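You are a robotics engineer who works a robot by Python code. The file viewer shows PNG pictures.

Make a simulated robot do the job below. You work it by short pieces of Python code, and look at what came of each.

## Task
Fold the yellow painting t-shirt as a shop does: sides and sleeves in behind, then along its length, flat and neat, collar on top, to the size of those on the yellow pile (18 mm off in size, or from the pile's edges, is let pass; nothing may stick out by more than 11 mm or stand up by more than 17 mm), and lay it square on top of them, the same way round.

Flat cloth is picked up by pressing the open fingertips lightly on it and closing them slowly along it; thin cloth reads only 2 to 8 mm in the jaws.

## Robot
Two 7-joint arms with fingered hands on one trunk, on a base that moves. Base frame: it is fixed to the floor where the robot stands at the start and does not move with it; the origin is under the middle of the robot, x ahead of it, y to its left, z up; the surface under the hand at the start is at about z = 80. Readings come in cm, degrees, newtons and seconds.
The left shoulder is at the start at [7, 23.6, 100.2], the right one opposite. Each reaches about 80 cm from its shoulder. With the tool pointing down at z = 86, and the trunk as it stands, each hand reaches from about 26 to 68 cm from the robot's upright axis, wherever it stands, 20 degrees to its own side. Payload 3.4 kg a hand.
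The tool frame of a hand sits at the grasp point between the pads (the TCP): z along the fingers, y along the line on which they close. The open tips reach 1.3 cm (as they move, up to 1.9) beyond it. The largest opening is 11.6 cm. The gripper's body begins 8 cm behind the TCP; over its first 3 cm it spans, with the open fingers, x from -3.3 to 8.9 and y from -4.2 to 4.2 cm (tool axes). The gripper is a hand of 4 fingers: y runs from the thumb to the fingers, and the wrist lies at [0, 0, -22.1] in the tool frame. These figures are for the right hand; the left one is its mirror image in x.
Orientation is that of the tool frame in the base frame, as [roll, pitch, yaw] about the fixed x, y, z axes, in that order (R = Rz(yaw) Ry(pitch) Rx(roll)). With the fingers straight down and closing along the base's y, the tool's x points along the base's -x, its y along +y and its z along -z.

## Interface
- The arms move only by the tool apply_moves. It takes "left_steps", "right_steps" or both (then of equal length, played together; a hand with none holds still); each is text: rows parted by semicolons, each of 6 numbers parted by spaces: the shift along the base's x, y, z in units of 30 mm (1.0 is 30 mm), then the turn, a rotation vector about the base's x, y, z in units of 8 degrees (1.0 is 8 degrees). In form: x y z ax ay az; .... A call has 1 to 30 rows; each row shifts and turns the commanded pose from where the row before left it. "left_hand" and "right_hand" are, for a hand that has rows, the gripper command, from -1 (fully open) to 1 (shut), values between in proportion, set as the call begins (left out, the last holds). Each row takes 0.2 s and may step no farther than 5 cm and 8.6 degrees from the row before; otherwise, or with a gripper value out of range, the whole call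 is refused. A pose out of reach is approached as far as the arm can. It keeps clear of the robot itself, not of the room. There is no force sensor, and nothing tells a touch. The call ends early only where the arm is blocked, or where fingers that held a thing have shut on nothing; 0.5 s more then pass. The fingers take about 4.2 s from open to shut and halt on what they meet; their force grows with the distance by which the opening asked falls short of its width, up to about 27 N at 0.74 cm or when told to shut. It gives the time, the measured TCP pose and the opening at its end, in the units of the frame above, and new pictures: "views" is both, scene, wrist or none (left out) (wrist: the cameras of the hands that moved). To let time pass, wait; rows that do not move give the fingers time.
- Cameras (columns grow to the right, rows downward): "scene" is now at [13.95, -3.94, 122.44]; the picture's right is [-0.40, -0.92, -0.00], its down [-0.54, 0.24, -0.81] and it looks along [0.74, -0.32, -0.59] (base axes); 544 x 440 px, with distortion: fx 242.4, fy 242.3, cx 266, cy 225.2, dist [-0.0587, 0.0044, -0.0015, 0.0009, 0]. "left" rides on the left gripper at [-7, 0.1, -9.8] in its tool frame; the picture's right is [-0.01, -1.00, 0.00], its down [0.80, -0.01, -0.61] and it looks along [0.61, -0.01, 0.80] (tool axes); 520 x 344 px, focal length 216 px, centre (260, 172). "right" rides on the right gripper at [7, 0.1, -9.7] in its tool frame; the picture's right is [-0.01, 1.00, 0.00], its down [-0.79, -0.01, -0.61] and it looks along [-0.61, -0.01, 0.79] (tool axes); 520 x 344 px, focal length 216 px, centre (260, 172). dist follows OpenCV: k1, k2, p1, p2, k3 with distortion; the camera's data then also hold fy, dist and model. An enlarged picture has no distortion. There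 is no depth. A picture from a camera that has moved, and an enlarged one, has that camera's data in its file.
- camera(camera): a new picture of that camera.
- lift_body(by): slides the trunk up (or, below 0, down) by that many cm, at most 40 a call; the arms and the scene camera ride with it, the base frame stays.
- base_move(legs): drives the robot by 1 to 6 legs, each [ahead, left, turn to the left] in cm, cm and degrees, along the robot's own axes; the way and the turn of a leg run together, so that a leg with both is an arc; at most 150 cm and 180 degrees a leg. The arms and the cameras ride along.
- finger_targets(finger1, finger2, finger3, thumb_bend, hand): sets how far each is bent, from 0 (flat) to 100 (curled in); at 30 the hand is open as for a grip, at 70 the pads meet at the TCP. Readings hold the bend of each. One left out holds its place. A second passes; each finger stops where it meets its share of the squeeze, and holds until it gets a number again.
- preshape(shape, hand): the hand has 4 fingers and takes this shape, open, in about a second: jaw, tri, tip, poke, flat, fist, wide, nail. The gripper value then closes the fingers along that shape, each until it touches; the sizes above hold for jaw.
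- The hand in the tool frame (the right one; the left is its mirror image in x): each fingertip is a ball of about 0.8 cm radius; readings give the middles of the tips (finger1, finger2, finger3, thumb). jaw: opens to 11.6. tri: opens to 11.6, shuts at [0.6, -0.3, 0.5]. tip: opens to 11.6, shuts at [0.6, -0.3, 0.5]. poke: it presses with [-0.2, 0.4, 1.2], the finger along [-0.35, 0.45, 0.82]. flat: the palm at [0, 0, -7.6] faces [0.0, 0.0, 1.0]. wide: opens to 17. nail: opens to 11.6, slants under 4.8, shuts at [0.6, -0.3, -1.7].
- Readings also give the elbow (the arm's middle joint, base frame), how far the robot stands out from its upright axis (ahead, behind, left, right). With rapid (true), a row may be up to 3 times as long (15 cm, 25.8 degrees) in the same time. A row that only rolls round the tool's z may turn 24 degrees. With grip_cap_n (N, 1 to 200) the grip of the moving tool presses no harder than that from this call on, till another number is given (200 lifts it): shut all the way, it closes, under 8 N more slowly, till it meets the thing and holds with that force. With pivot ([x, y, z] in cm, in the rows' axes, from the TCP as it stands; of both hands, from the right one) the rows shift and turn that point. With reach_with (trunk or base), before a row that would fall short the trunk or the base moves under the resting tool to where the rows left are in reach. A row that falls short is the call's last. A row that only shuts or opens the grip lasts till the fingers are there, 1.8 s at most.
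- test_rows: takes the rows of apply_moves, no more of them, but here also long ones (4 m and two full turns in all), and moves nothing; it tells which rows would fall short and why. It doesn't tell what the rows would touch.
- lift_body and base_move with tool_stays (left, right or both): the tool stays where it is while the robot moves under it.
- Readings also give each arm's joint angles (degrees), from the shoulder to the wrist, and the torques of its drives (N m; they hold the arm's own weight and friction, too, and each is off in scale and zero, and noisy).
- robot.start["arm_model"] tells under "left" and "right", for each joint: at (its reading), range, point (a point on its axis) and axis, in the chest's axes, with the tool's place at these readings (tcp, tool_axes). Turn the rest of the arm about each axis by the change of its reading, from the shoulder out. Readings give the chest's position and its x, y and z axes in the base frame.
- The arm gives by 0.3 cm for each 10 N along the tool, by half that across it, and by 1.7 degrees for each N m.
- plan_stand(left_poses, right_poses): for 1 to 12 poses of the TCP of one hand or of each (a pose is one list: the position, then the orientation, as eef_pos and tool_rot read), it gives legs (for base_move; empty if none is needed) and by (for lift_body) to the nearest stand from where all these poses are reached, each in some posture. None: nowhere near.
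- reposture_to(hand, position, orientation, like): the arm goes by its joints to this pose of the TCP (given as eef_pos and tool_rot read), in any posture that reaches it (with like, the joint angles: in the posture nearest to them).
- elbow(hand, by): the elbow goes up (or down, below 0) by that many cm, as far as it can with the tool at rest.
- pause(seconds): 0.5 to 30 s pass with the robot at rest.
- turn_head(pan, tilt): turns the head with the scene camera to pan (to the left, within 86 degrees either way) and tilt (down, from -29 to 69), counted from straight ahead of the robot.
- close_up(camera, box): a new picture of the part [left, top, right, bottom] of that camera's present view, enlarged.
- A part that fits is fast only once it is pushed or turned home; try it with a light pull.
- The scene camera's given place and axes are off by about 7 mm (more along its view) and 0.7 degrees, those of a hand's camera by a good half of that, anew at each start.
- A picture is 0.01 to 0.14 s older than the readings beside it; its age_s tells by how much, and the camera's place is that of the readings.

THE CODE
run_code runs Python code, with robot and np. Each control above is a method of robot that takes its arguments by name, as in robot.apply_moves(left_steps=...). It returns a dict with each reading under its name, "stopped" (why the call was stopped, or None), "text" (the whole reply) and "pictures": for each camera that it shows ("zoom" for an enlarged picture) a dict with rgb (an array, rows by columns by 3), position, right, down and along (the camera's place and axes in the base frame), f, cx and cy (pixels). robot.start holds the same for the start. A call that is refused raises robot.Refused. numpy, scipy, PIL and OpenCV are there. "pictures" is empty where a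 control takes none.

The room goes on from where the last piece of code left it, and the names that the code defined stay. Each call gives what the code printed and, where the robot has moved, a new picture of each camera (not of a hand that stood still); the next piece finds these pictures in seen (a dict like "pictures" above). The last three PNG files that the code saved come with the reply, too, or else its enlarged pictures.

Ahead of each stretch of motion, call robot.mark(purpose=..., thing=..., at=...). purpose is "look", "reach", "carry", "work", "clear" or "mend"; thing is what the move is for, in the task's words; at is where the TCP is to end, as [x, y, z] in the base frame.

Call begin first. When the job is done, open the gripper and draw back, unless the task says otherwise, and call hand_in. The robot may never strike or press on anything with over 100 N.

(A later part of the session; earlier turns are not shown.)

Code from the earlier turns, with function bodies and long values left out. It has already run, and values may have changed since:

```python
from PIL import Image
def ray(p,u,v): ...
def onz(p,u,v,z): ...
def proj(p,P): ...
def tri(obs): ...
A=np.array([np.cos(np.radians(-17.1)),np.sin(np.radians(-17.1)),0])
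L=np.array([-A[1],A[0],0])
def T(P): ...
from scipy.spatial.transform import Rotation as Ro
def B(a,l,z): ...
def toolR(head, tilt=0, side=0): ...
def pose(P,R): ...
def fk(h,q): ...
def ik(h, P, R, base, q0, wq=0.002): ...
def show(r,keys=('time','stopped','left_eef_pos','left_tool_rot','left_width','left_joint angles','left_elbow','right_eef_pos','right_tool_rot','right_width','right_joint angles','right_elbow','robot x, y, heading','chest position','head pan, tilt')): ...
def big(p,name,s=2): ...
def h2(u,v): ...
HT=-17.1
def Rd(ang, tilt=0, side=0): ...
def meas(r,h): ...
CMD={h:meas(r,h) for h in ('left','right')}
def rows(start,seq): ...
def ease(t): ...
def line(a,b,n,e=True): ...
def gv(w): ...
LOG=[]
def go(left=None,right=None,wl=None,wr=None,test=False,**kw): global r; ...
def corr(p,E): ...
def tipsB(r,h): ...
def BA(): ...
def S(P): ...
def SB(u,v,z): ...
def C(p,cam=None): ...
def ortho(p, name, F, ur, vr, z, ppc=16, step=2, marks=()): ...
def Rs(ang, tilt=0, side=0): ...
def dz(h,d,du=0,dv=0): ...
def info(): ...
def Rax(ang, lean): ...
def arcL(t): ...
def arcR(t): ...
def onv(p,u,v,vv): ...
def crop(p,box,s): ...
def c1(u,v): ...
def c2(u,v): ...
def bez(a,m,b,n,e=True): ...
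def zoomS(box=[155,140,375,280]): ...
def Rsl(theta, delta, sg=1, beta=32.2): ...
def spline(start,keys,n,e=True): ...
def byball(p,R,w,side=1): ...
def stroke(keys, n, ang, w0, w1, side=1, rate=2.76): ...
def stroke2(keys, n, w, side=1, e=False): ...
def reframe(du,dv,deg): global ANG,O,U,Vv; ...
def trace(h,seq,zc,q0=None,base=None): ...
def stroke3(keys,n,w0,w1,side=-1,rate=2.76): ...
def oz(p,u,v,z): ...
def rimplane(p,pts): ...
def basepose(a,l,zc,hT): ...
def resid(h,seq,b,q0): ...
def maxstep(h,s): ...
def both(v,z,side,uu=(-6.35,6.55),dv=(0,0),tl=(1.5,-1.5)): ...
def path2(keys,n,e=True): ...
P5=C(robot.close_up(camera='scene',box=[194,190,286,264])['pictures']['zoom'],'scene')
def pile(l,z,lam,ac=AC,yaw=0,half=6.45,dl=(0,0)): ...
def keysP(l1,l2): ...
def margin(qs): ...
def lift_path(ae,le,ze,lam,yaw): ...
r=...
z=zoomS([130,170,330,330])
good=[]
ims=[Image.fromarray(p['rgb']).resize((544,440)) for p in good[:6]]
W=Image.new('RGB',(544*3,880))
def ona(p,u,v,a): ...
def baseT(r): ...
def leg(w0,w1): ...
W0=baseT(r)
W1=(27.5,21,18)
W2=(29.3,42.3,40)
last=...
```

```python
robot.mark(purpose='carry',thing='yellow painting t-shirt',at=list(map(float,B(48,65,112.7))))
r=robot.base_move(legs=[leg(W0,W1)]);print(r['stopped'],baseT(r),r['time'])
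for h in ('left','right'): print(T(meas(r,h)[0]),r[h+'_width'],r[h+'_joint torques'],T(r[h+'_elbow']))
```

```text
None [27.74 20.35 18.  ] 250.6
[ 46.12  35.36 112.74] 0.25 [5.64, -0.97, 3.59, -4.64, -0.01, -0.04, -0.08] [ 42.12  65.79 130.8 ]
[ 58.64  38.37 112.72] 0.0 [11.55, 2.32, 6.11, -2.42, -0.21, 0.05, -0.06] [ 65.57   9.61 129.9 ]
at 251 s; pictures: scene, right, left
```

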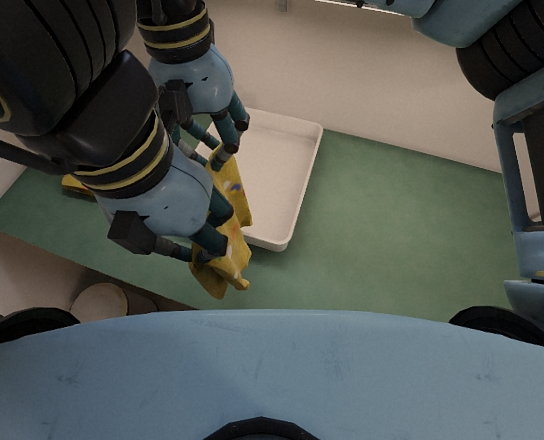

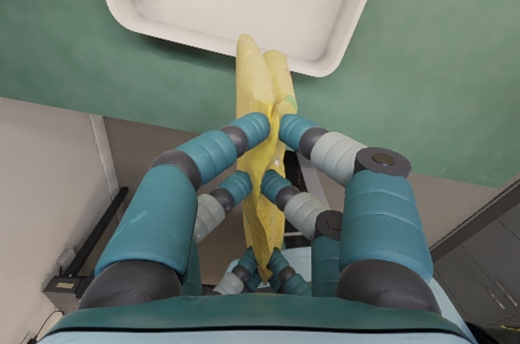

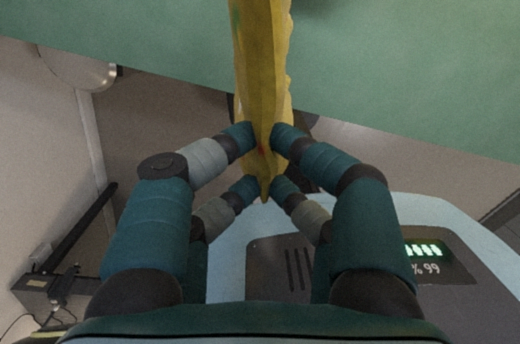

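```python
print(r['time'],baseT(r))
pl=C(robot.camera(camera='left')['pictures']['left'],'left');pr=C(robot.camera(camera='right')['pictures']['right'],'right')
for nm,a,b in [('bar end',(113,186),(125,190)),('box corner',(20,277),(46,285))]:
    X,e=tri([(pl,*a),(pr,*b)]);print(nm,T(X),e,'floor',T(onz(pl,*a,0)),T(onz(pr,*b,0)))
print('pedal',T(onz(pl,120,72,2)),'bin lid',T(onz(pl,110,85,35)))
big(pl,'l.png')
```

```text
250.6 [27.74 20.35 18.  ]
bar end [-67.54 110.76  -0.22] [0.53, 0.53] floor [-67.8  111.22   0.  ] [-66.8  110.06   0.  ]
box corner [-52.48 108.64  75.01] [0.86, 0.86] floor [-213.99  216.95   -0.  ] [-244.02  220.67    0.  ]
pedal [14.02 96.51  2.  ] bin lid [18.91 84.46 35.  ]
at 254 s; pictures: l.png
```

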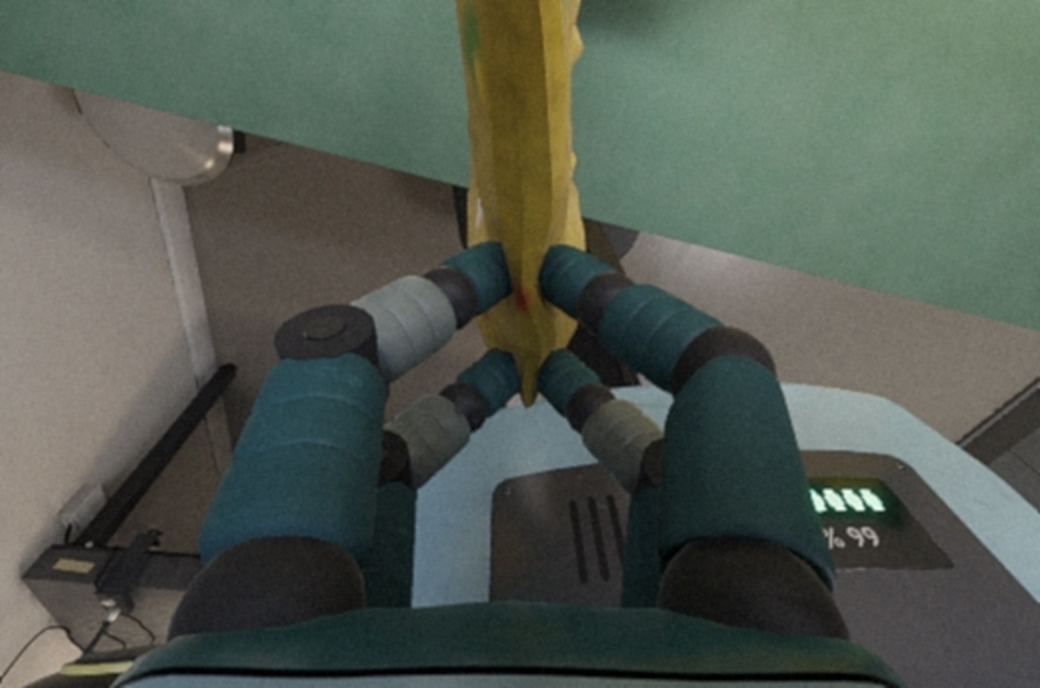

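```python
robot.mark(purpose='carry',thing='yellow painting t-shirt',at=list(map(float,B(47,66,112.7))))
r=robot.base_move(legs=[leg(baseT(r),(29.3,42.6,40))]);print(r['stopped'],baseT(r),r['time'])
for h in ('left','right'):
    CMD[h]=meas(r,h);print(T(CMD[h][0]),r[h+'_width'],r[h+'_joint torques'],T(r[h+'_elbow']),r[h+'_joint angles'])
sc=C(robot.camera(camera='scene')['pictures']['scene'],'scene');big(sc,'z.png')
```

```text
None [28.78 43.11 39.5 ] 256.1
[ 41.07  63.34 112.77] 0.25 [5.77, 0.34, 3.66, -3.72, 0.02, 0.1, -0.07] [ 25.99  90.33 130.8 ] [115.4, 38.2, -72.9, 139.8, -53.8, 92.7, 11.5]
[ 51.59  70.76 112.75] 0.0 [11.51, 1.09, 5.97, -2.52, -0.25, -0.03, -0.1] [ 68.47  46.8  129.9 ] [110.1, 3.1, -82.7, 90.5, -68.0, 99.6, 4.9]
at 256 s; pictures: scene, right, left, z.png
```

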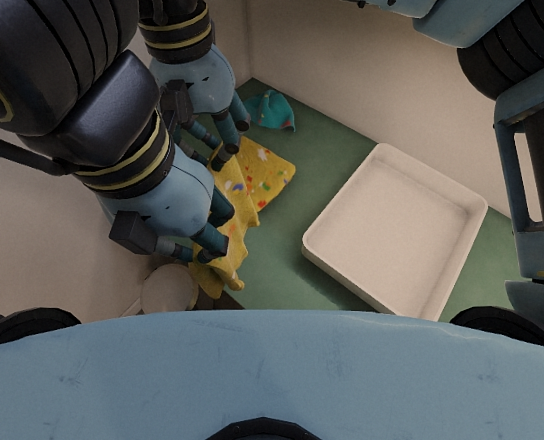

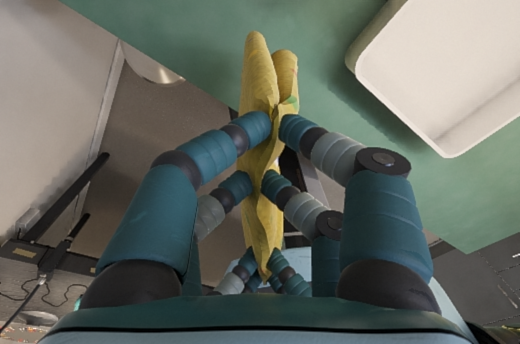

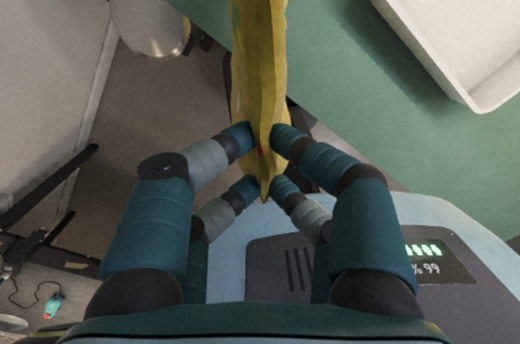

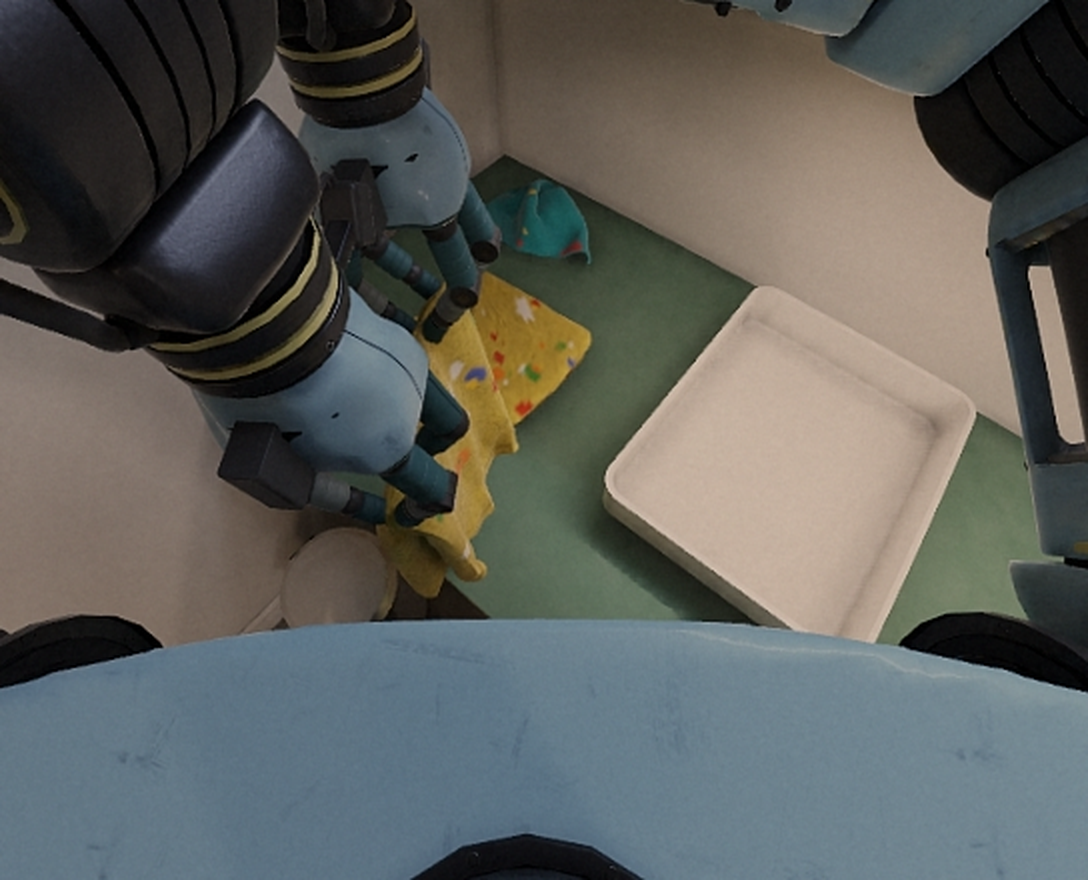

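```python
P6=zoomS([215,125,315,225]);big(P6,'z.png');print(T(P6['position']))
ortho(P6,'o.png',B,(54,84),(66,100),83.3,ppc=24)
```

```text
[ 38.08  50.39 138.03]
at 259 s; pictures: z.png, o.png
```

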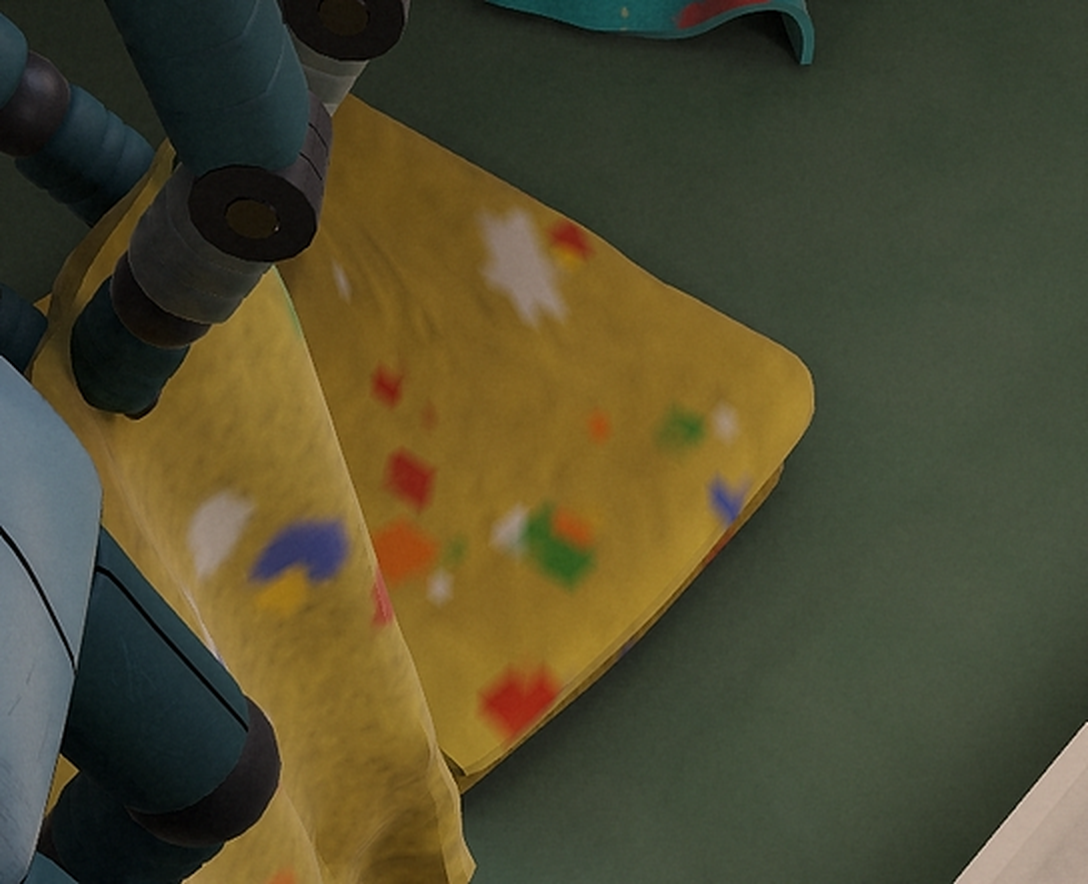

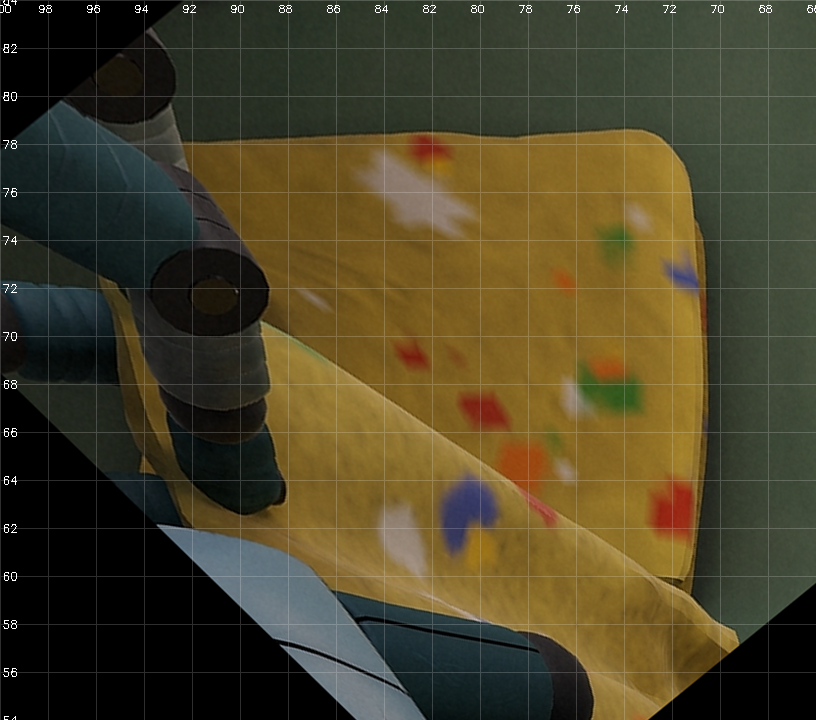

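```python
def curbase():
    c=r['chest position'];return [c[0],c[1],c[2],r['robot x, y, heading'][2]]
def bodypts(h,q,b):
    Rb=Ro.from_euler('z',b[3],degrees=True).as_matrix();o=np.array(b[:3])
    p,Rr,pts=fk(h,q);W=lambda x:T(Rb@x+o)
    sg=1 if h=='right' else -1
    out={'elbow':(W(pts[3]),7.5),'fore':(W((pts[3]+pts[5])/2),6),'wrist':(W(pts[5]),7),'palm':(W(p+Rr@[0,0,-11]),5),'cam':(W(p+Rr@[8*sg,0,-11.5]),4)}
    return out
def clear(h,seq,every=2):
    b=curbase();q=np.array(r[h+'_joint angles'],float);
    for i,(P,R) in enumerate(seq):
        q,e,el=ik(h,P,R,b,q,wq=0.002)
        if i%every==0 or i==len(seq)-1:
            bp=bodypts(h,q,b)
            sh={k:round(float(np.hypot(max(78.5-p[0],0),max(121-p[2],0))-rad),1) for k,(p,rad) in bp.items()}
            tr={k:round(float(np.linalg.norm([max(59-p[0],0),max(p[1]-58.5,0),max(p[2]-86.6,0)])-rad),1) for k,(p,rad) in bp.items()}
            ks=min(sh,key=sh.get);kt=min(tr,key=tr.get)
            print(h[0],i,T(P).round(1),np.round(q).astype(int),round(e,2),'elbow',bp['elbow'][0].round(0),'shelf',ks,sh[ks],'tray',kt,tr[kt])
SL,SR=path2([(0.35,pile(82,110.5,35,ac=53,yaw=20)),(0.7,pile(94.5,107,68,ac=62,yaw=6)),(1,pile(98,104,74))],28)
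print(maxstep('left',SL),maxstep('right',SR));t=go(SL,SR,test=True)
clear('right',SR,3);clear('left',SL,3)
```

```text
(np.float64(2.499803028240425), np.float64(4.910908608394174)) (np.float64(2.1894630985700583), np.float64(4.907406451477195))
every row is in reach
left fingertips at the last pose, as now bent (base frame): [[90.5, 75.4, 104.5], [86.9, 76.5, 104.3], [86.8, 76.2, 102.6], [90.2, 74.8, 102.8]]
right fingertips at the last pose, as now bent (base frame): [[102.6, 71.0, 102.3], [99.1, 72.4, 103.4], [99.2, 72.7, 105.0], [102.9, 71.5, 104.0]]
r 0 [ 51.9  71.4 112.7] [109   4 -83  90 -69  98   4] 0.0 elbow [ 69.  47. 130.] shelf elbow 2.3 tray palm 34.9
r 3 [ 53.3  74.5 112.3] [107   6 -83  89 -73  92   3] 0.0 elbow [ 70.  46. 129.] shelf elbow 1.2 tray elbow 34.5
r 6 [ 55.5  78.5 111.6] [103  10 -82  88 -78  81   3] 0.0 elbow [ 71.  45. 127.] shelf elbow -0.1 tray elbow 32.7
r 9 [ 58.3  83.1 110.7] [ 97  13 -82  87 -84  68   2] 0.0 elbow [ 72.  44. 124.] shelf elbow -1.5 tray elbow 30.0
r 12 [ 61.7  88.  109.6] [ 91  14 -82  83 -91  53   2] 0.0 elbow [ 73.  44. 121.] shelf elbow -2.0 tray elbow 27.0
r 15 [ 65.5  92.9 108.1] [ 84  13 -82  76 -97  37   0] 0.0 elbow [ 73.  44. 118.] shelf elbow -0.7 tray elbow 23.7
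r 18 [ 69.1  95.5 106.7] [  78   11  -81   69 -100   23   -3] 0.0 elbow [ 72.  45. 115.] shelf elbow 1.6 tray elbow 20.7
r 21 [ 72.   96.8 105.6] [ 75   8 -78  60 -94  20 -14] 0.0 elbow [ 71.  46. 114.] shelf wrist 2.5 tray elbow 19.4
r 24 [ 74.1  97.6 104.6] [ 72   5 -74  53 -88  19 -26] 0.0 elbow [ 70.  46. 112.] shelf wrist 3.4 tray elbow 18.3
r 27 [ 75.4  98.  104. ] [ 70   3 -70  48 -84  19 -34] 0.0 elbow [ 69.  47. 112.] shelf wrist 4.2 tray elbow 17.5
l 0 [ 41.3  64.2 112.7] [115  38 -74 138 -55  94  10] 0.0 elbow [ 26.  90. 131.] shelf cam 26.9 tray palm 36.6
l 3 [ 42.3  67.8 112.3] [115  37 -78 135 -59 102   2] 0.0 elbow [ 27.  90. 131.] shelf cam 24.9 tray palm 35.8
l 6 [ 44.   72.8 111.6] [114  35 -84 130 -67 110  -7] 0.0 elbow [ 28.  90. 130.] shelf cam 22.2 tray palm 34.6
l 9 [ 46.3  78.4 110.8] [117  32 -96 125 -78 114 -20] 0.0 elbow [ 29.  89. 131.] shelf cam 18.9 tray palm 33.1
l 12 [ 49.3  84.6 109.6] [ 119   29 -108  120  -93  114  -31] 0.0 elbow [ 30.  88. 132.] shelf cam 15.9 tray palm 31.8
l 15 [ 52.8  90.7 108.1] [ 118   24 -119  114 -109  111  -40] 0.0 elbow [ 32.  88. 131.] shelf cam 13.7 tray wrist 29.1
l 18 [ 56.2  94.3 106.7] [ 116   18 -127  106 -120  108  -43] 0.0 elbow [ 35.  87. 130.] shelf cam 12.8 tray wrist 25.1
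l 21 [ 59.   96.3 105.6] [ 113   15 -130   99 -125  103  -46] 0.0 elbow [ 36.  86. 129.] shelf cam 12.1 tray wrist 24.2
l 24 [ 61.1  97.5 104.6] [ 110   12 -131   93 -128  100  -47] 0.0 elbow [ 37.  85. 128.] shelf cam 12.0 tray wrist 23.4
l 27 [ 62.4  98.  104. ] [ 109   10 -132   90 -130   98  -48] 0.0 elbow [ 38.  85. 127.] shelf cam 12.1 tray wrist 22.7
at 259 s; pictures: scene
```

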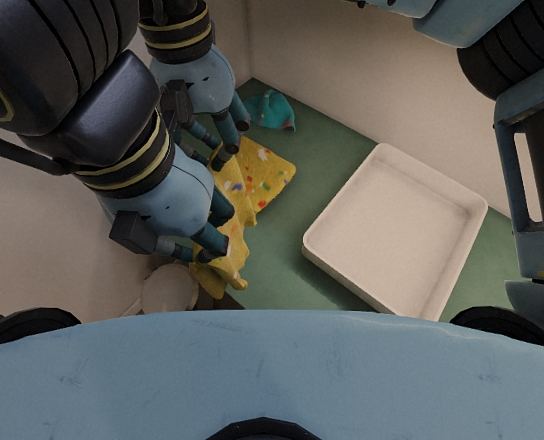

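```python
def clear(h,seq,every=2,b=None,q=None):
    b=b or curbase();q=np.array(r[h+'_joint angles'] if q is None else q,float)
    for i,(P,R) in enumerate(seq):
        q,e,el=ik(h,P,R,b,q,wq=0.002)
        if i%every==0 or i==len(seq)-1:
            bp=bodypts(h,q,b)
            sh={k:round(float(np.hypot(max(78.5-p[0],0),max(121-p[2],0))-rad),1) for k,(p,rad) in bp.items()}
            tr={k:round(float(np.linalg.norm([max(59-p[0],0),max(p[1]-58.5,0),max(p[2]-86.6,0)])-rad),1) for k,(p,rad) in bp.items()}
            ks=min(sh,key=sh.get);kt=min(tr,key=tr.get)
            print(h[0],i,T(P).round(1),np.round(q).astype(int),round(e,2),'elbow',bp['elbow'][0].round(0),'shelf',ks,sh[ks],'tray',kt,tr[kt])
    return q
SL,SR=path2([(0.42,pile(85,112.7,12,ac=48,yaw=28)),(0.75,pile(94.5,112.7,42,ac=51,yaw=17)),(1,pile(98,112.7,62,ac=55,yaw=8))],24)
print(maxstep('left',SL),maxstep('right',SR));t=go(SL,SR,test=True)
q1=clear('right',SR,3);q2=clear('left',SL,3)
b=curbase();b[2]-=8
K=[pile(98,104.7,62,ac=55,yaw=8),pile(98.5,104.4,68,ac=62,yaw=3),pile(98,104,72),pile(92.5,102.5,70),pile(85,95,60),pile(76,86.8,50),pile(72.3,85.6,48),pile(68,88,48)]
clear('right',[k[1] for k in K],1,b,q1);clear('left',[k[0] for k in K],1,b,q2)
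```

```text
(np.float64(2.094165552194955), np.float64(5.229098522690121)) (np.float64(1.9238119112844685), np.float64(5.229098522690121))
right hand would fall short: row 11 (row 11: the arm would meet the robot's body; short by 1.4 cm and 3.0 degrees; another posture of the arm reaches the last pose; with reach_with the robot looks for a place from which the rows are in reach)
left fingertips at the last pose, as now bent (base frame): [[77.0, 79.0, 113.1], [73.2, 79.6, 112.8], [73.1, 78.9, 111.3], [76.7, 78.1, 111.5]]
right fingertips at the last pose, as now bent (base frame): [[89.6, 75.9, 111.0], [85.9, 77.0, 112.0], [86.0, 77.5, 113.5], [89.8, 76.8, 112.6]]
r 0 [ 51.6  71.7 112.7] [110   2 -83  88 -69  99   4] 0.0 elbow [ 68.  47. 130.] shelf elbow 2.9 tray palm 35.2
r 3 [ 51.9  76.1 112.7] [109  -3 -84  77 -71  97  -1] 0.0 elbow [ 66.  49. 129.] shelf elbow 4.6 tray elbow 35.2
r 6 [ 52.4  81.6 112.7] [108 -11 -84  61 -73  94  -7] 0.0 elbow [ 63.  52. 129.] shelf elbow 7.5 tray elbow 34.5
r 9 [ 53.5  87.2 112.7] [107 -22 -84  38 -74  92 -17] 0.0 elbow [ 59.  54. 128.] shelf elbow 11.9 tray elbow 33.6
r 12 [ 54.9  92.1 112.7] [107 -21 -89  36 -69  76 -17] 0.0 elbow [ 60.  54. 127.] shelf cam 10.3 tray elbow 33.2
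r 15 [ 56.6  95.8 112.7] [102 -14 -89  44 -72  60 -12] 0.0 elbow [ 63.  53. 126.] shelf cam 7.9 tray elbow 31.7
r 18 [ 58.7  97.6 112.7] [ 99  -7 -91  55 -77  44  -5] 0.0 elbow [ 66.  51. 124.] shelf elbow 4.9 tray elbow 30.4
r 21 [ 60.6  98.6 112.7] [ 97  -3 -93  60 -83  32   2] 0.0 elbow [ 68.  50. 124.] shelf elbow 3.3 tray elbow 29.5
r 23 [ 61.4  98.9 112.7] [ 97  -1 -95  62 -86  27   6] 0.0 elbow [ 68.  49. 123.] shelf elbow 2.8 tray elbow 29.2
l 0 [ 41.1  64.3 112.8] [115  40 -74 139 -55  94   9] 0.0 elbow [ 25.  91. 130.] shelf cam 27.2 tray palm 36.8
l 3 [ 41.2  68.8 112.7] [113  46 -75 138 -57 100   0] 0.0 elbow [ 23.  92. 129.] shelf cam 26.7 tray palm 37.4
l 6 [ 41.5  74.7 112.7] [111  52 -77 134 -63 107 -13] 0.0 elbow [ 20.  92. 127.] shelf cam 25.8 tray palm 38.5
l 9 [ 42.2  80.9 112.7] [109  56 -80 129 -71 112 -26] 0.0 elbow [ 19.  93. 126.] shelf cam 24.5 tray palm 40.1
l 12 [ 43.1  86.9 112.7] [118  54 -94 125 -82 114 -39] 0.0 elbow [ 19.  92. 129.] shelf cam 22.6 tray palm 40.8
l 15 [ 44.4  91.7 112.7] [ 123   49 -106  123  -95  114  -47] 0.0 elbow [ 20.  91. 130.] shelf cam 20.6 tray palm 40.6
l 18 [ 46.2  94.7 112.7] [ 124   46 -112  122 -107  113  -52] 0.0 elbow [ 22.  91. 131.] shelf cam 18.8 tray wrist 38.8
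l 21 [ 47.8  96.5 112.7] [ 123   42 -117  121 -117  113  -54] 0.0 elbow [ 24.  91. 131.] shelf cam 17.6 tray wrist 36.2
l 23 [ 48.6  97.1 112.7] [ 123   41 -119  121 -120  112  -54] 0.0 elbow [ 24.  91. 131.] shelf cam 17.0 tray wrist 35.0
r 0 [ 61.4  98.9 104.7] [ 97  -1 -95  62 -86  27   6] 0.0 elbow [ 68.  49. 115.] shelf elbow 4.2 tray elbow 21.2
r 1 [ 68.4  98.8 104.4] [ 93   3 -94  59 -86  20   2] 0.0 elbow [ 70.  48. 113.] shelf elbow 4.0 tray elbow 19.3
r 2 [ 75.4  98.  104. ] [ 86   6 -85  52 -79  20 -17] 0.0 elbow [ 71.  47. 110.] shelf wrist 3.5 tray elbow 16.3
r 3 [ 75.4  92.5 102.5] [ 87  20 -90  73 -94  18   3] 0.0 elbow [ 74.  41. 111.] shelf elbow 3.3 tray elbow 16.9
r 4 [75.4 85.  95. ] [  86   32  -95   89 -103   23   12] 0.0 elbow [ 76.  36. 110.] shelf elbow 3.6 tray wrist 13.8
r 5 [75.4 76.  86.8] [  83   45 -101  101 -107   26   13] 0.0 elbow [ 77.  30. 109.] shelf elbow 4.7 tray palm 6.6
r 6 [75.4 72.3 85.6] [  82   51 -102  107 -108   27   12] 0.0 elbow [ 77.  27. 109.] shelf elbow 4.5 tray palm 3.5
r 7 [75.4 68.  88. ] [  85   61 -102  116 -104   29    8] 0.0 elbow [ 76.  22. 110.] shelf elbow 3.5 tray palm 3.9
l 0 [ 48.6  97.1 104.7] [ 123   41 -119  121 -120  112  -54] 0.0 elbow [ 24.  91. 123.] shelf cam 19.5 tray wrist 28.3
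l 1 [ 55.6  98.2 104.4] [ 119   29 -121  108 -127  107  -57] 0.0 elbow [ 30.  89. 123.] shelf cam 15.1 tray wrist 25.5
l 2 [ 62.4  98.  104. ] [ 114   18 -121   93 -130  103  -60] 0.0 elbow [ 35.  86. 122.] shelf cam 11.8 tray wrist 23.5
l 3 [ 62.5  92.5 102.5] [ 112   13 -118   96 -126  109  -55] 0.0 elbow [ 37.  85. 121.] shelf cam 12.7 tray wrist 19.9
l 4 [62.4 85.  95. ] [ 103    7 -114   96 -121  110  -45] 0.0 elbow [ 40.  84. 117.] shelf wrist 15.3 tray wrist 13.8
l 5 [62.5 76.  86.8] [  92   -3 -112   92 -118  109  -36] 0.0 elbow [ 43.  80. 112.] shelf wrist 19.0 tray palm 6.6
l 6 [62.5 72.3 85.6] [  90   -7 -111   89 -117  110  -33] 0.0 elbow [ 44.  78. 111.] shelf wrist 19.5 tray palm 3.5
l 7 [62.5 68.  88. ] [  91  -13 -107   87 -113  114  -31] 0.0 elbow [ 45.  75. 112.] shelf wrist 17.6 tray palm 3.9
at 259 s; pictures: scene
```

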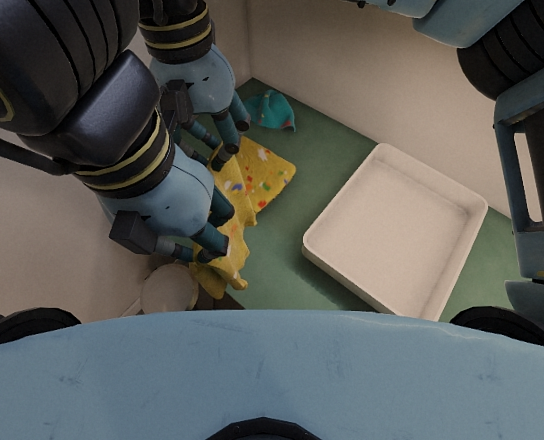

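```python
b=curbase();b[2]-=7
sv=dict(CMD)
for h in CMD: CMD[h]=(CMD[h][0]-[0,0,7],CMD[h][1])
KEY=[(0.3,pile(83.5,106.3,18,ac=48,yaw=27)),(0.58,pile(94,105.8,50,ac=52,yaw=14)),(0.8,pile(98.2,104.8,67,ac=60.5,yaw=4)),(1,pile(98,104,72))]
SL,SR=path2(KEY,30)
print(maxstep('left',SL),maxstep('right',SR))
CMD.update(sv)
q1=clear('right',SR,2,b);q2=clear('left',SL,4,b)
K=[pile(92.5,102.5,70),pile(85,95,60),pile(76,86.8,50),pile(72.3,85.6,48),pile(68,88,48)]
clear('right',[k[1] for k in K],1,b,q1);clear('left',[k[0] for k in K],1,b,q2)
```

```text
(np.float64(2.0612598089517973), np.float64(5.3300553993368585)) (np.float64(1.8268693303025263), np.float64(5.3300553993368585))
r 0 [ 51.6  71.7 105.8] [110   2 -83  88 -69  99   4] 0.0 elbow [ 68.  47. 123.] shelf elbow 2.8 tray elbow 28.7
r 2 [ 51.8  74.2 105.9] [109   0 -83  83 -70  97   2] 0.0 elbow [ 68.  48. 123.] shelf elbow 3.4 tray elbow 28.4
r 4 [ 52.   77.3 106.1] [108  -3 -83  77 -72  94  -1] 0.0 elbow [ 67.  49. 122.] shelf elbow 4.3 tray elbow 28.0
r 6 [ 52.5  80.8 106.2] [107  -6 -83  69 -73  91  -4] 0.0 elbow [ 66.  50. 122.] shelf elbow 5.4 tray elbow 27.5
r 8 [ 53.2  84.3 106.3] [106  -9 -83  61 -75  87  -7] 0.0 elbow [ 65.  51. 121.] shelf elbow 6.4 tray elbow 26.9
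r 10 [ 54.1  87.6 106.3] [104 -10 -82  57 -77  81  -8] 0.0 elbow [ 64.  51. 120.] shelf elbow 6.6 tray elbow 26.1
r 12 [ 55.1  91.  106.2] [102  -8 -82  58 -80  70  -6] 0.0 elbow [ 65.  51. 119.] shelf elbow 5.8 tray elbow 24.8
r 14 [ 56.4  93.9 106. ] [ 98  -6 -82  60 -84  59  -3] 0.0 elbow [ 66.  51. 117.] shelf elbow 5.1 tray elbow 23.2
r 16 [ 58.4  95.6 105.8] [ 94  -1 -83  64 -89  48   1] 0.0 elbow [ 68.  49. 116.] shelf elbow 4.1 tray elbow 21.5
r 18 [ 61.5  96.8 105.4] [ 92   1 -84  65 -93  39   3] 0.0 elbow [ 69.  49. 114.] shelf elbow 4.0 tray elbow 20.2
r 20 [ 64.9  98.  105. ] [ 89   3 -84  63 -97  31   4] 0.0 elbow [ 70.  48. 113.] shelf elbow 4.5 tray elbow 18.7
r 22 [ 67.9  98.9 104.7] [ 86   3 -83  59 -97  26   1] 0.0 elbow [ 70.  48. 112.] shelf wrist 4.8 tray elbow 17.5
r 24 [ 70.6  99.  104.4] [ 84   3 -81  56 -94  25  -6] 0.0 elbow [ 70.  48. 111.] shelf wrist 3.9 tray elbow 16.7
r 26 [ 72.9  98.6 104.2] [ 82   4 -79  54 -91  24 -11] 0.0 elbow [ 70.  48. 110.] shelf wrist 3.5 tray elbow 16.1
r 28 [ 74.7  98.2 104.1] [ 81   5 -77  52 -89  23 -16] 0.0 elbow [ 70.  47. 110.] shelf wrist 3.4 tray elbow 15.5
r 29 [ 75.4  98.  104. ] [ 81   5 -77  52 -88  23 -17] 0.0 elbow [ 70.  47. 109.] shelf wrist 3.5 tray elbow 15.3
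l 0 [ 41.1  64.3 105.8] [115  39 -74 139 -54  94   9] 0.0 elbow [ 26.  91. 123.] shelf cam 27.4 tray cam 30.6
l 4 [ 41.2  70.3 106.1] [113  45 -76 136 -58 104  -2] 0.0 elbow [ 23.  92. 122.] shelf cam 26.4 tray palm 31.7
l 8 [ 41.9  78.1 106.3] [112  50 -80 131 -67 114 -18] 0.0 elbow [ 21.  92. 121.] shelf cam 24.7 tray palm 33.3
l 12 [ 43.2  86.1 106.2] [ 125   49 -101  127  -82  114  -36] 0.0 elbow [ 21.  91. 124.] shelf cam 22.5 tray palm 34.1
l 16 [ 45.9  92.6 105.8] [ 126   42 -114  124 -103  114  -47] 0.0 elbow [ 23.  90. 125.] shelf cam 20.3 tray wrist 31.7
l 20 [ 52.   96.9 105. ] [ 123   33 -122  115 -119  108  -53] 0.0 elbow [ 27.  89. 125.] shelf cam 16.7 tray wrist 27.5
l 24 [ 57.7  98.4 104.4] [ 119   24 -124  104 -126  104  -55] 0.0 elbow [ 32.  88. 124.] shelf cam 13.8 tray wrist 25.1
l 28 [ 61.8  98.1 104.1] [ 115   17 -125   95 -128  101  -57] 0.0 elbow [ 35.  86. 123.] shelf cam 12.0 tray wrist 23.7
l 29 [ 62.5  98.  104. ] [ 115   16 -125   93 -128  101  -57] 0.0 elbow [ 35.  86. 123.] shelf cam 11.8 tray wrist 23.5
r 0 [ 75.4  92.5 102.5] [  79   19  -79   73 -102   24    0] 0.0 elbow [ 74.  41. 109.] shelf wrist 4.2 tray elbow 14.6
r 1 [75.4 85.  95. ] [  75   32  -83   88 -108   29    7] 0.0 elbow [ 76.  35. 107.] shelf elbow 6.4 tray elbow 13.3
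r 2 [75.4 76.  86.8] [  71   45  -88  100 -111   31    8] 0.0 elbow [ 76.  29. 106.] shelf elbow 7.3 tray palm 6.6
r 3 [75.4 72.3 85.6] [  70   51  -89  106 -111   32    8] 0.0 elbow [ 76.  26. 107.] shelf elbow 7.0 tray palm 3.5
r 4 [75.4 68.  88. ] [  72   61  -88  115 -107   33    5] 0.0 elbow [ 75.  22. 108.] shelf elbow 5.6 tray palm 3.9
l 0 [ 62.5  92.5 102.5] [ 113   12 -121   96 -124  107  -52] 0.0 elbow [ 37.  85. 123.] shelf cam 12.7 tray wrist 19.9
l 1 [62.4 85.  95. ] [ 104    5 -117   96 -119  108  -43] 0.0 elbow [ 40.  83. 119.] shelf wrist 15.3 tray wrist 13.8
l 2 [62.5 76.  86.8] [  93   -4 -115   91 -116  106  -35] 0.0 elbow [ 43.  80. 114.] shelf wrist 19.0 tray palm 6.6
l 3 [62.5 72.3 85.6] [  91   -9 -113   88 -115  107  -32] 0.0 elbow [ 44.  78. 112.] shelf wrist 19.5 tray palm 3.5
l 4 [62.5 68.  88. ] [  91  -14 -109   87 -112  112  -31] 0.0 elbow [ 45.  75. 113.] shelf wrist 17.6 tray palm 3.9
at 259 s; pictures: none, as the robot has not moved
```

```python
robot.mark(purpose='carry',thing='yellow painting t-shirt',at=list(map(float,SL[-1][0])))
r=robot.lift_body(by=-7);print(r['stopped'],r['chest position'])
for h in ('left','right'): CMD[h]=meas(r,h);print(T(CMD[h][0]),r[h+'_joint torques'])
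SL,SR=path2(KEY,30)
t=go(SL,SR,test=True)
if 'every row is in reach' in t['text']:
    go(SL[:16],SR[:16],views='none')
    for h in ('left','right'): print(T(r[h+'_elbow']),r[h+'_joint angles'],r[h+'_joint torques'])
    print(r['chest position'])
sc=C(robot.camera(camera='scene')['pictures']['scene'],'scene');big(sc,'z.png')
```

```text
None [40.78, 32.85, 113.06]
[ 41.08  63.37 105.83] [6.34, -1.1, 3.71, -3.51, 0.05, -0.12, -0.04]
[ 51.61  70.84 105.79] [11.51, 1.1, 6.02, -1.96, -0.27, -0.05, -0.04]
every row is in reach
left fingertips at the last pose, as now bent (base frame): [[90.5, 75.3, 104.4], [86.9, 76.5, 104.2], [86.7, 76.1, 102.6], [90.3, 74.7, 102.8]]
right fingertips at the last pose, as now bent (base frame): [[102.6, 70.9, 102.3], [99.0, 72.3, 103.3], [99.1, 72.6, 104.9], [102.9, 71.5, 104.0]]
left T [ 44.84  91.39 105.75] err [-0.08  0.03 -0.15] rot err [-0.14 -0.03  0.2 ] w 0.29 bend [70.0, 71.0, 67.0, 67.0]
right T [ 57.21  94.97 105.81] err [-0.07  0.02 -0.09] rot err [-0.12 -0.23  0.15] w 0.0 bend [66.0, 71.0, 68.0, 70.0]
[ 21.67  88.38 128.6 ] [138.1, 40.9, -122.5, 125.7, -92.2, 105.9, -43.9] [7.52, -2.58, 4.76, -3.12, -0.4, 0.7, 0.0]
[ 67.5   49.95 116.5 ] [96.3, -3.4, -82.6, 62.9, -86.9, 53.3, -0.5] [14.12, 1.08, 6.35, -0.27, -0.12, -0.72, 0.0]
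[40.79, 32.91, 113.12]
at 264 s; pictures: scene, right, left, z.png
```

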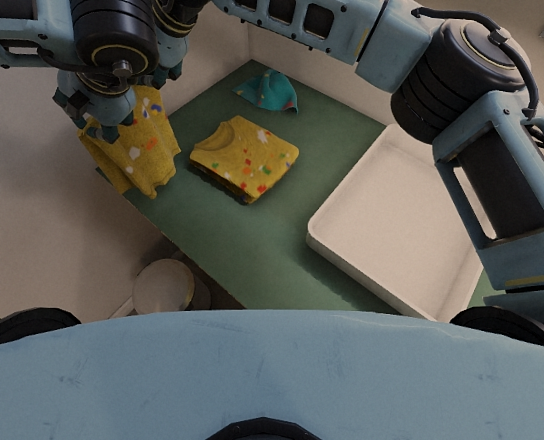

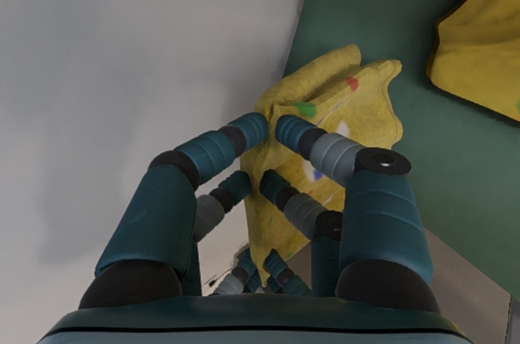

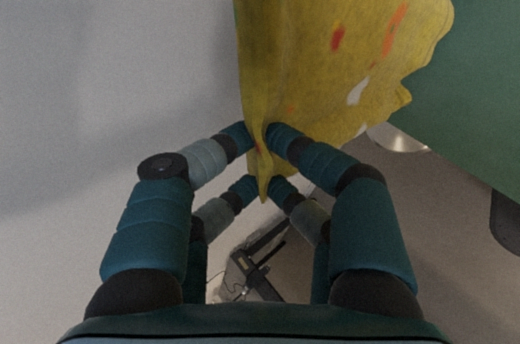

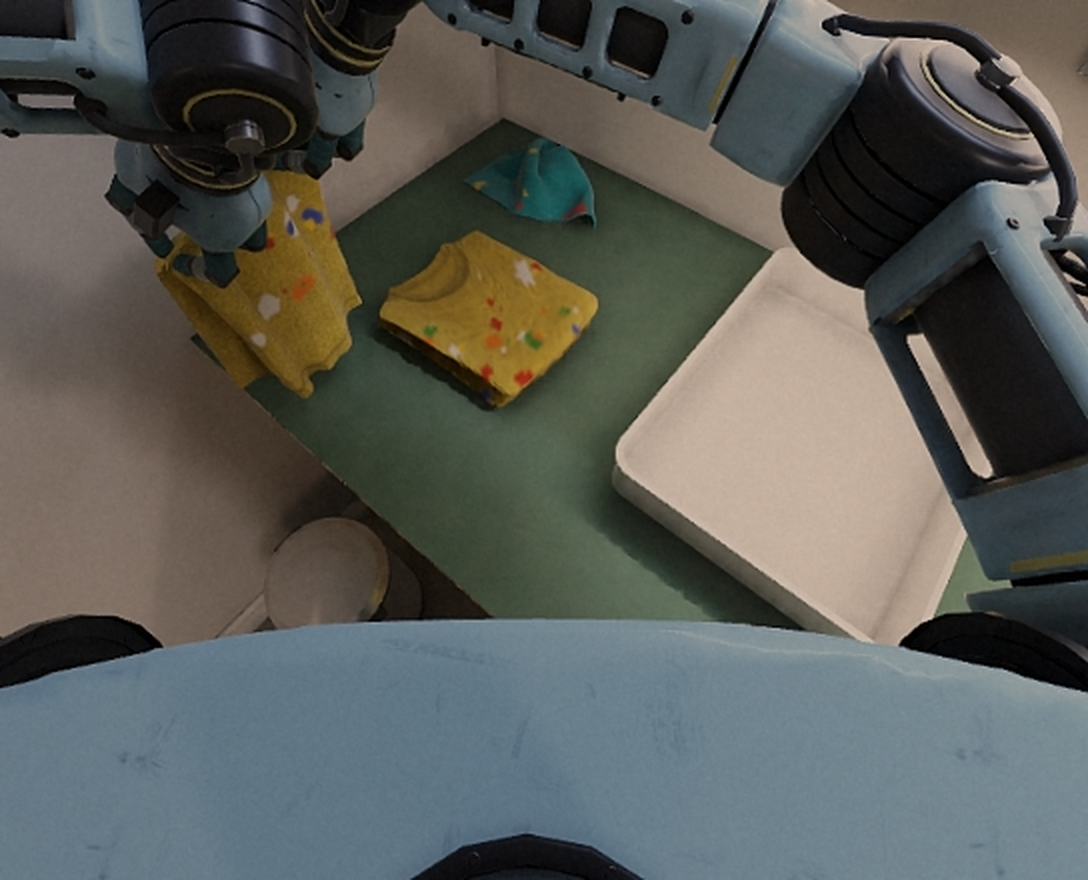

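```python
P7=zoomS([180,105,310,215]);ortho(P7,'o.png',B,(54,84),(66,100),83.2,ppc=24);big(P7,'p.png')
Z=zoomS([65,75,205,210]);big(Z,'z.png')
pl=C(robot.camera(camera='left')['pictures']['left'],'left');pr=C(robot.camera(camera='right')['pictures']['right'],'right')
print(T(P7['position']))
```

```text
[ 38.1   50.46 131.03]
at 265 s; pictures: o.png, p.png, z.png
```

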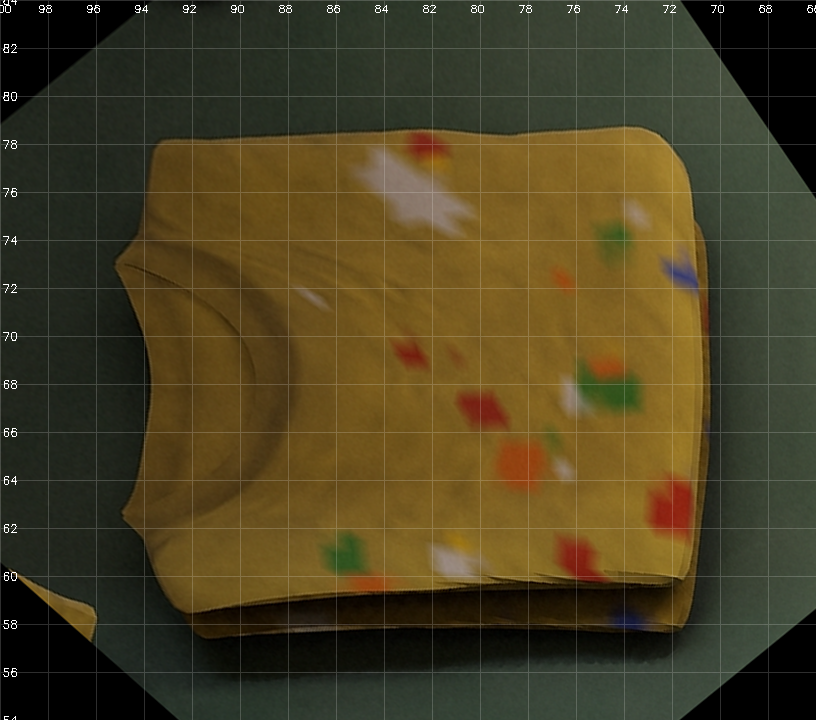

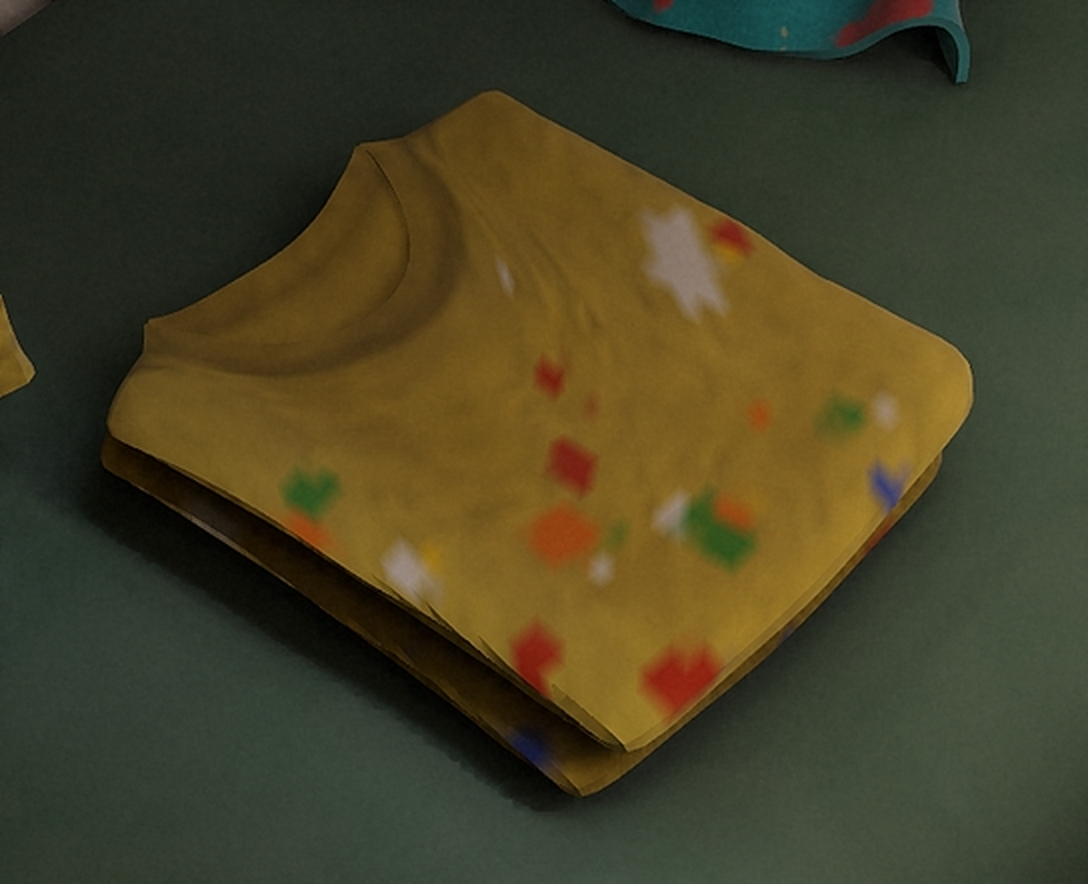

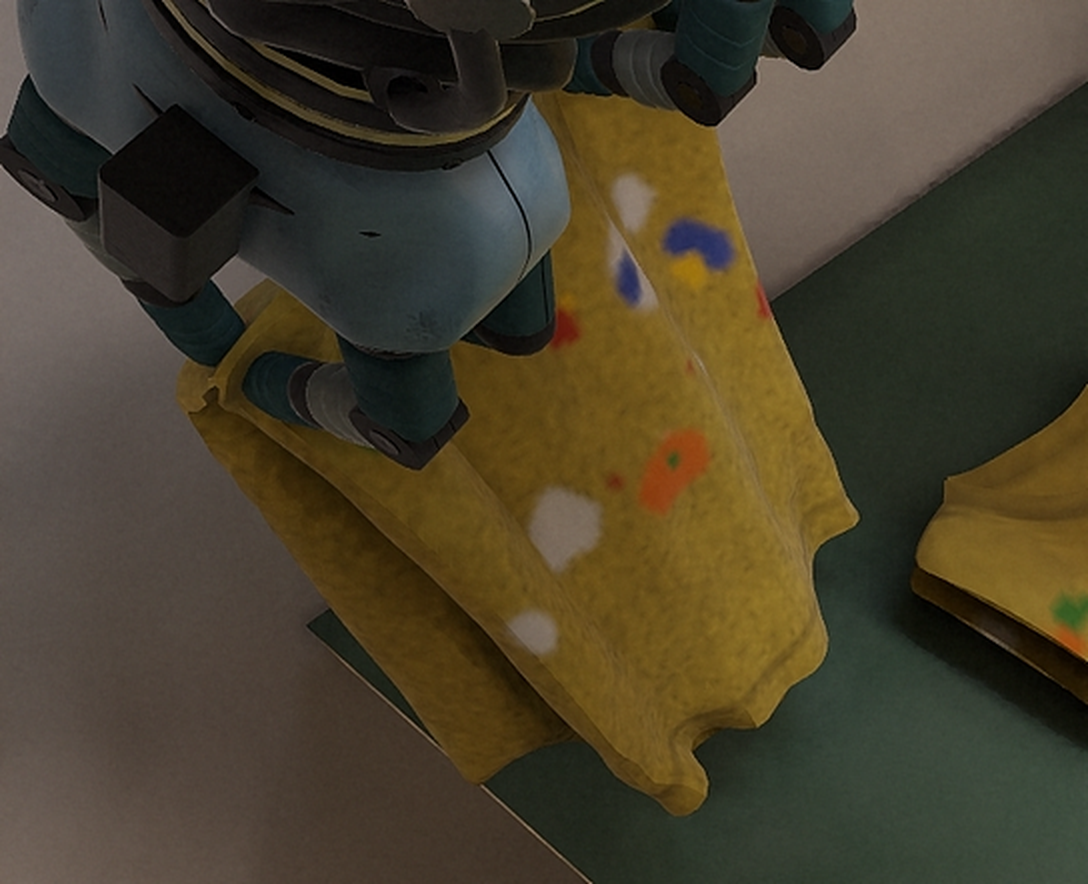

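```python
big(pl,'l.png');big(pr,'r.png')
for nm,o in {'far hem':[(Z,h2(857,517)),(pr,(401,66))],'near hem':[(Z,h2(690,812)),(pl,(408,101))],'orange':[(Z,h2(673,459)),(pl,(399,17))]}.items():
    X,e=tri([(p,*q) for p,q in o]);print(nm,T(X),e)
for nm,a,b in [('near collar',(249,281),(146,321)),('far collar',(520,213),(357,146)),('near-left',(155,337),(109,430)),('far-left',(655,196),(495,91)),('near-right',(403,647),(632,750)),('bottom near-right',(362,700),(582,796)),('orange dot',(712,452),(759,414)),('star',(728,335),(685,262)),('green',(272,403),(312,490)),('red corner',(487,604),(682,678)),('orange big',(466,485),(563,537)),('blue',(790,525),(888,485))]:
    X,e=tri([(P5,*h2(*a)),(P7,*h2(*b))]);print(nm,T(X),e)
```

```text
far hem [58.57 96.13 83.37] [0.03, 0.03]
near hem [44.76 90.13 83.13] [0.05, 0.05]
orange [51.93 92.51 94.03] [0.13, 0.13]
near collar [62.86 95.44 82.7 ] [0.04, 0.04]
far collar [73.44 95.79 82.6 ] [0.04, 0.04]
near-left [58.67 92.62 83.02] [0.02, 0.02]
far-left [77.77 92.96 83.57] [0.0, 0.0]
near-right [59.99 71.52 83.11] [0.02, 0.02]
bottom near-right [58.87 72.67 80.77] [0.02, 0.02]
orange dot [72.32 76.56 83.22] [0.02, 0.02]
star [75.72 82.47 83.55] [0.01, 0.01]
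green [60.57 85.09 83.92] [0.04, 0.04]
red corner [62.74 71.84 83.48] [0.01, 0.01]
orange big [64.48 78.08 83.49] [0.04, 0.04]
blue [72.58 71.53 83.31] [0.01, 0.01]
at 265 s; pictures: l.png, r.png
```

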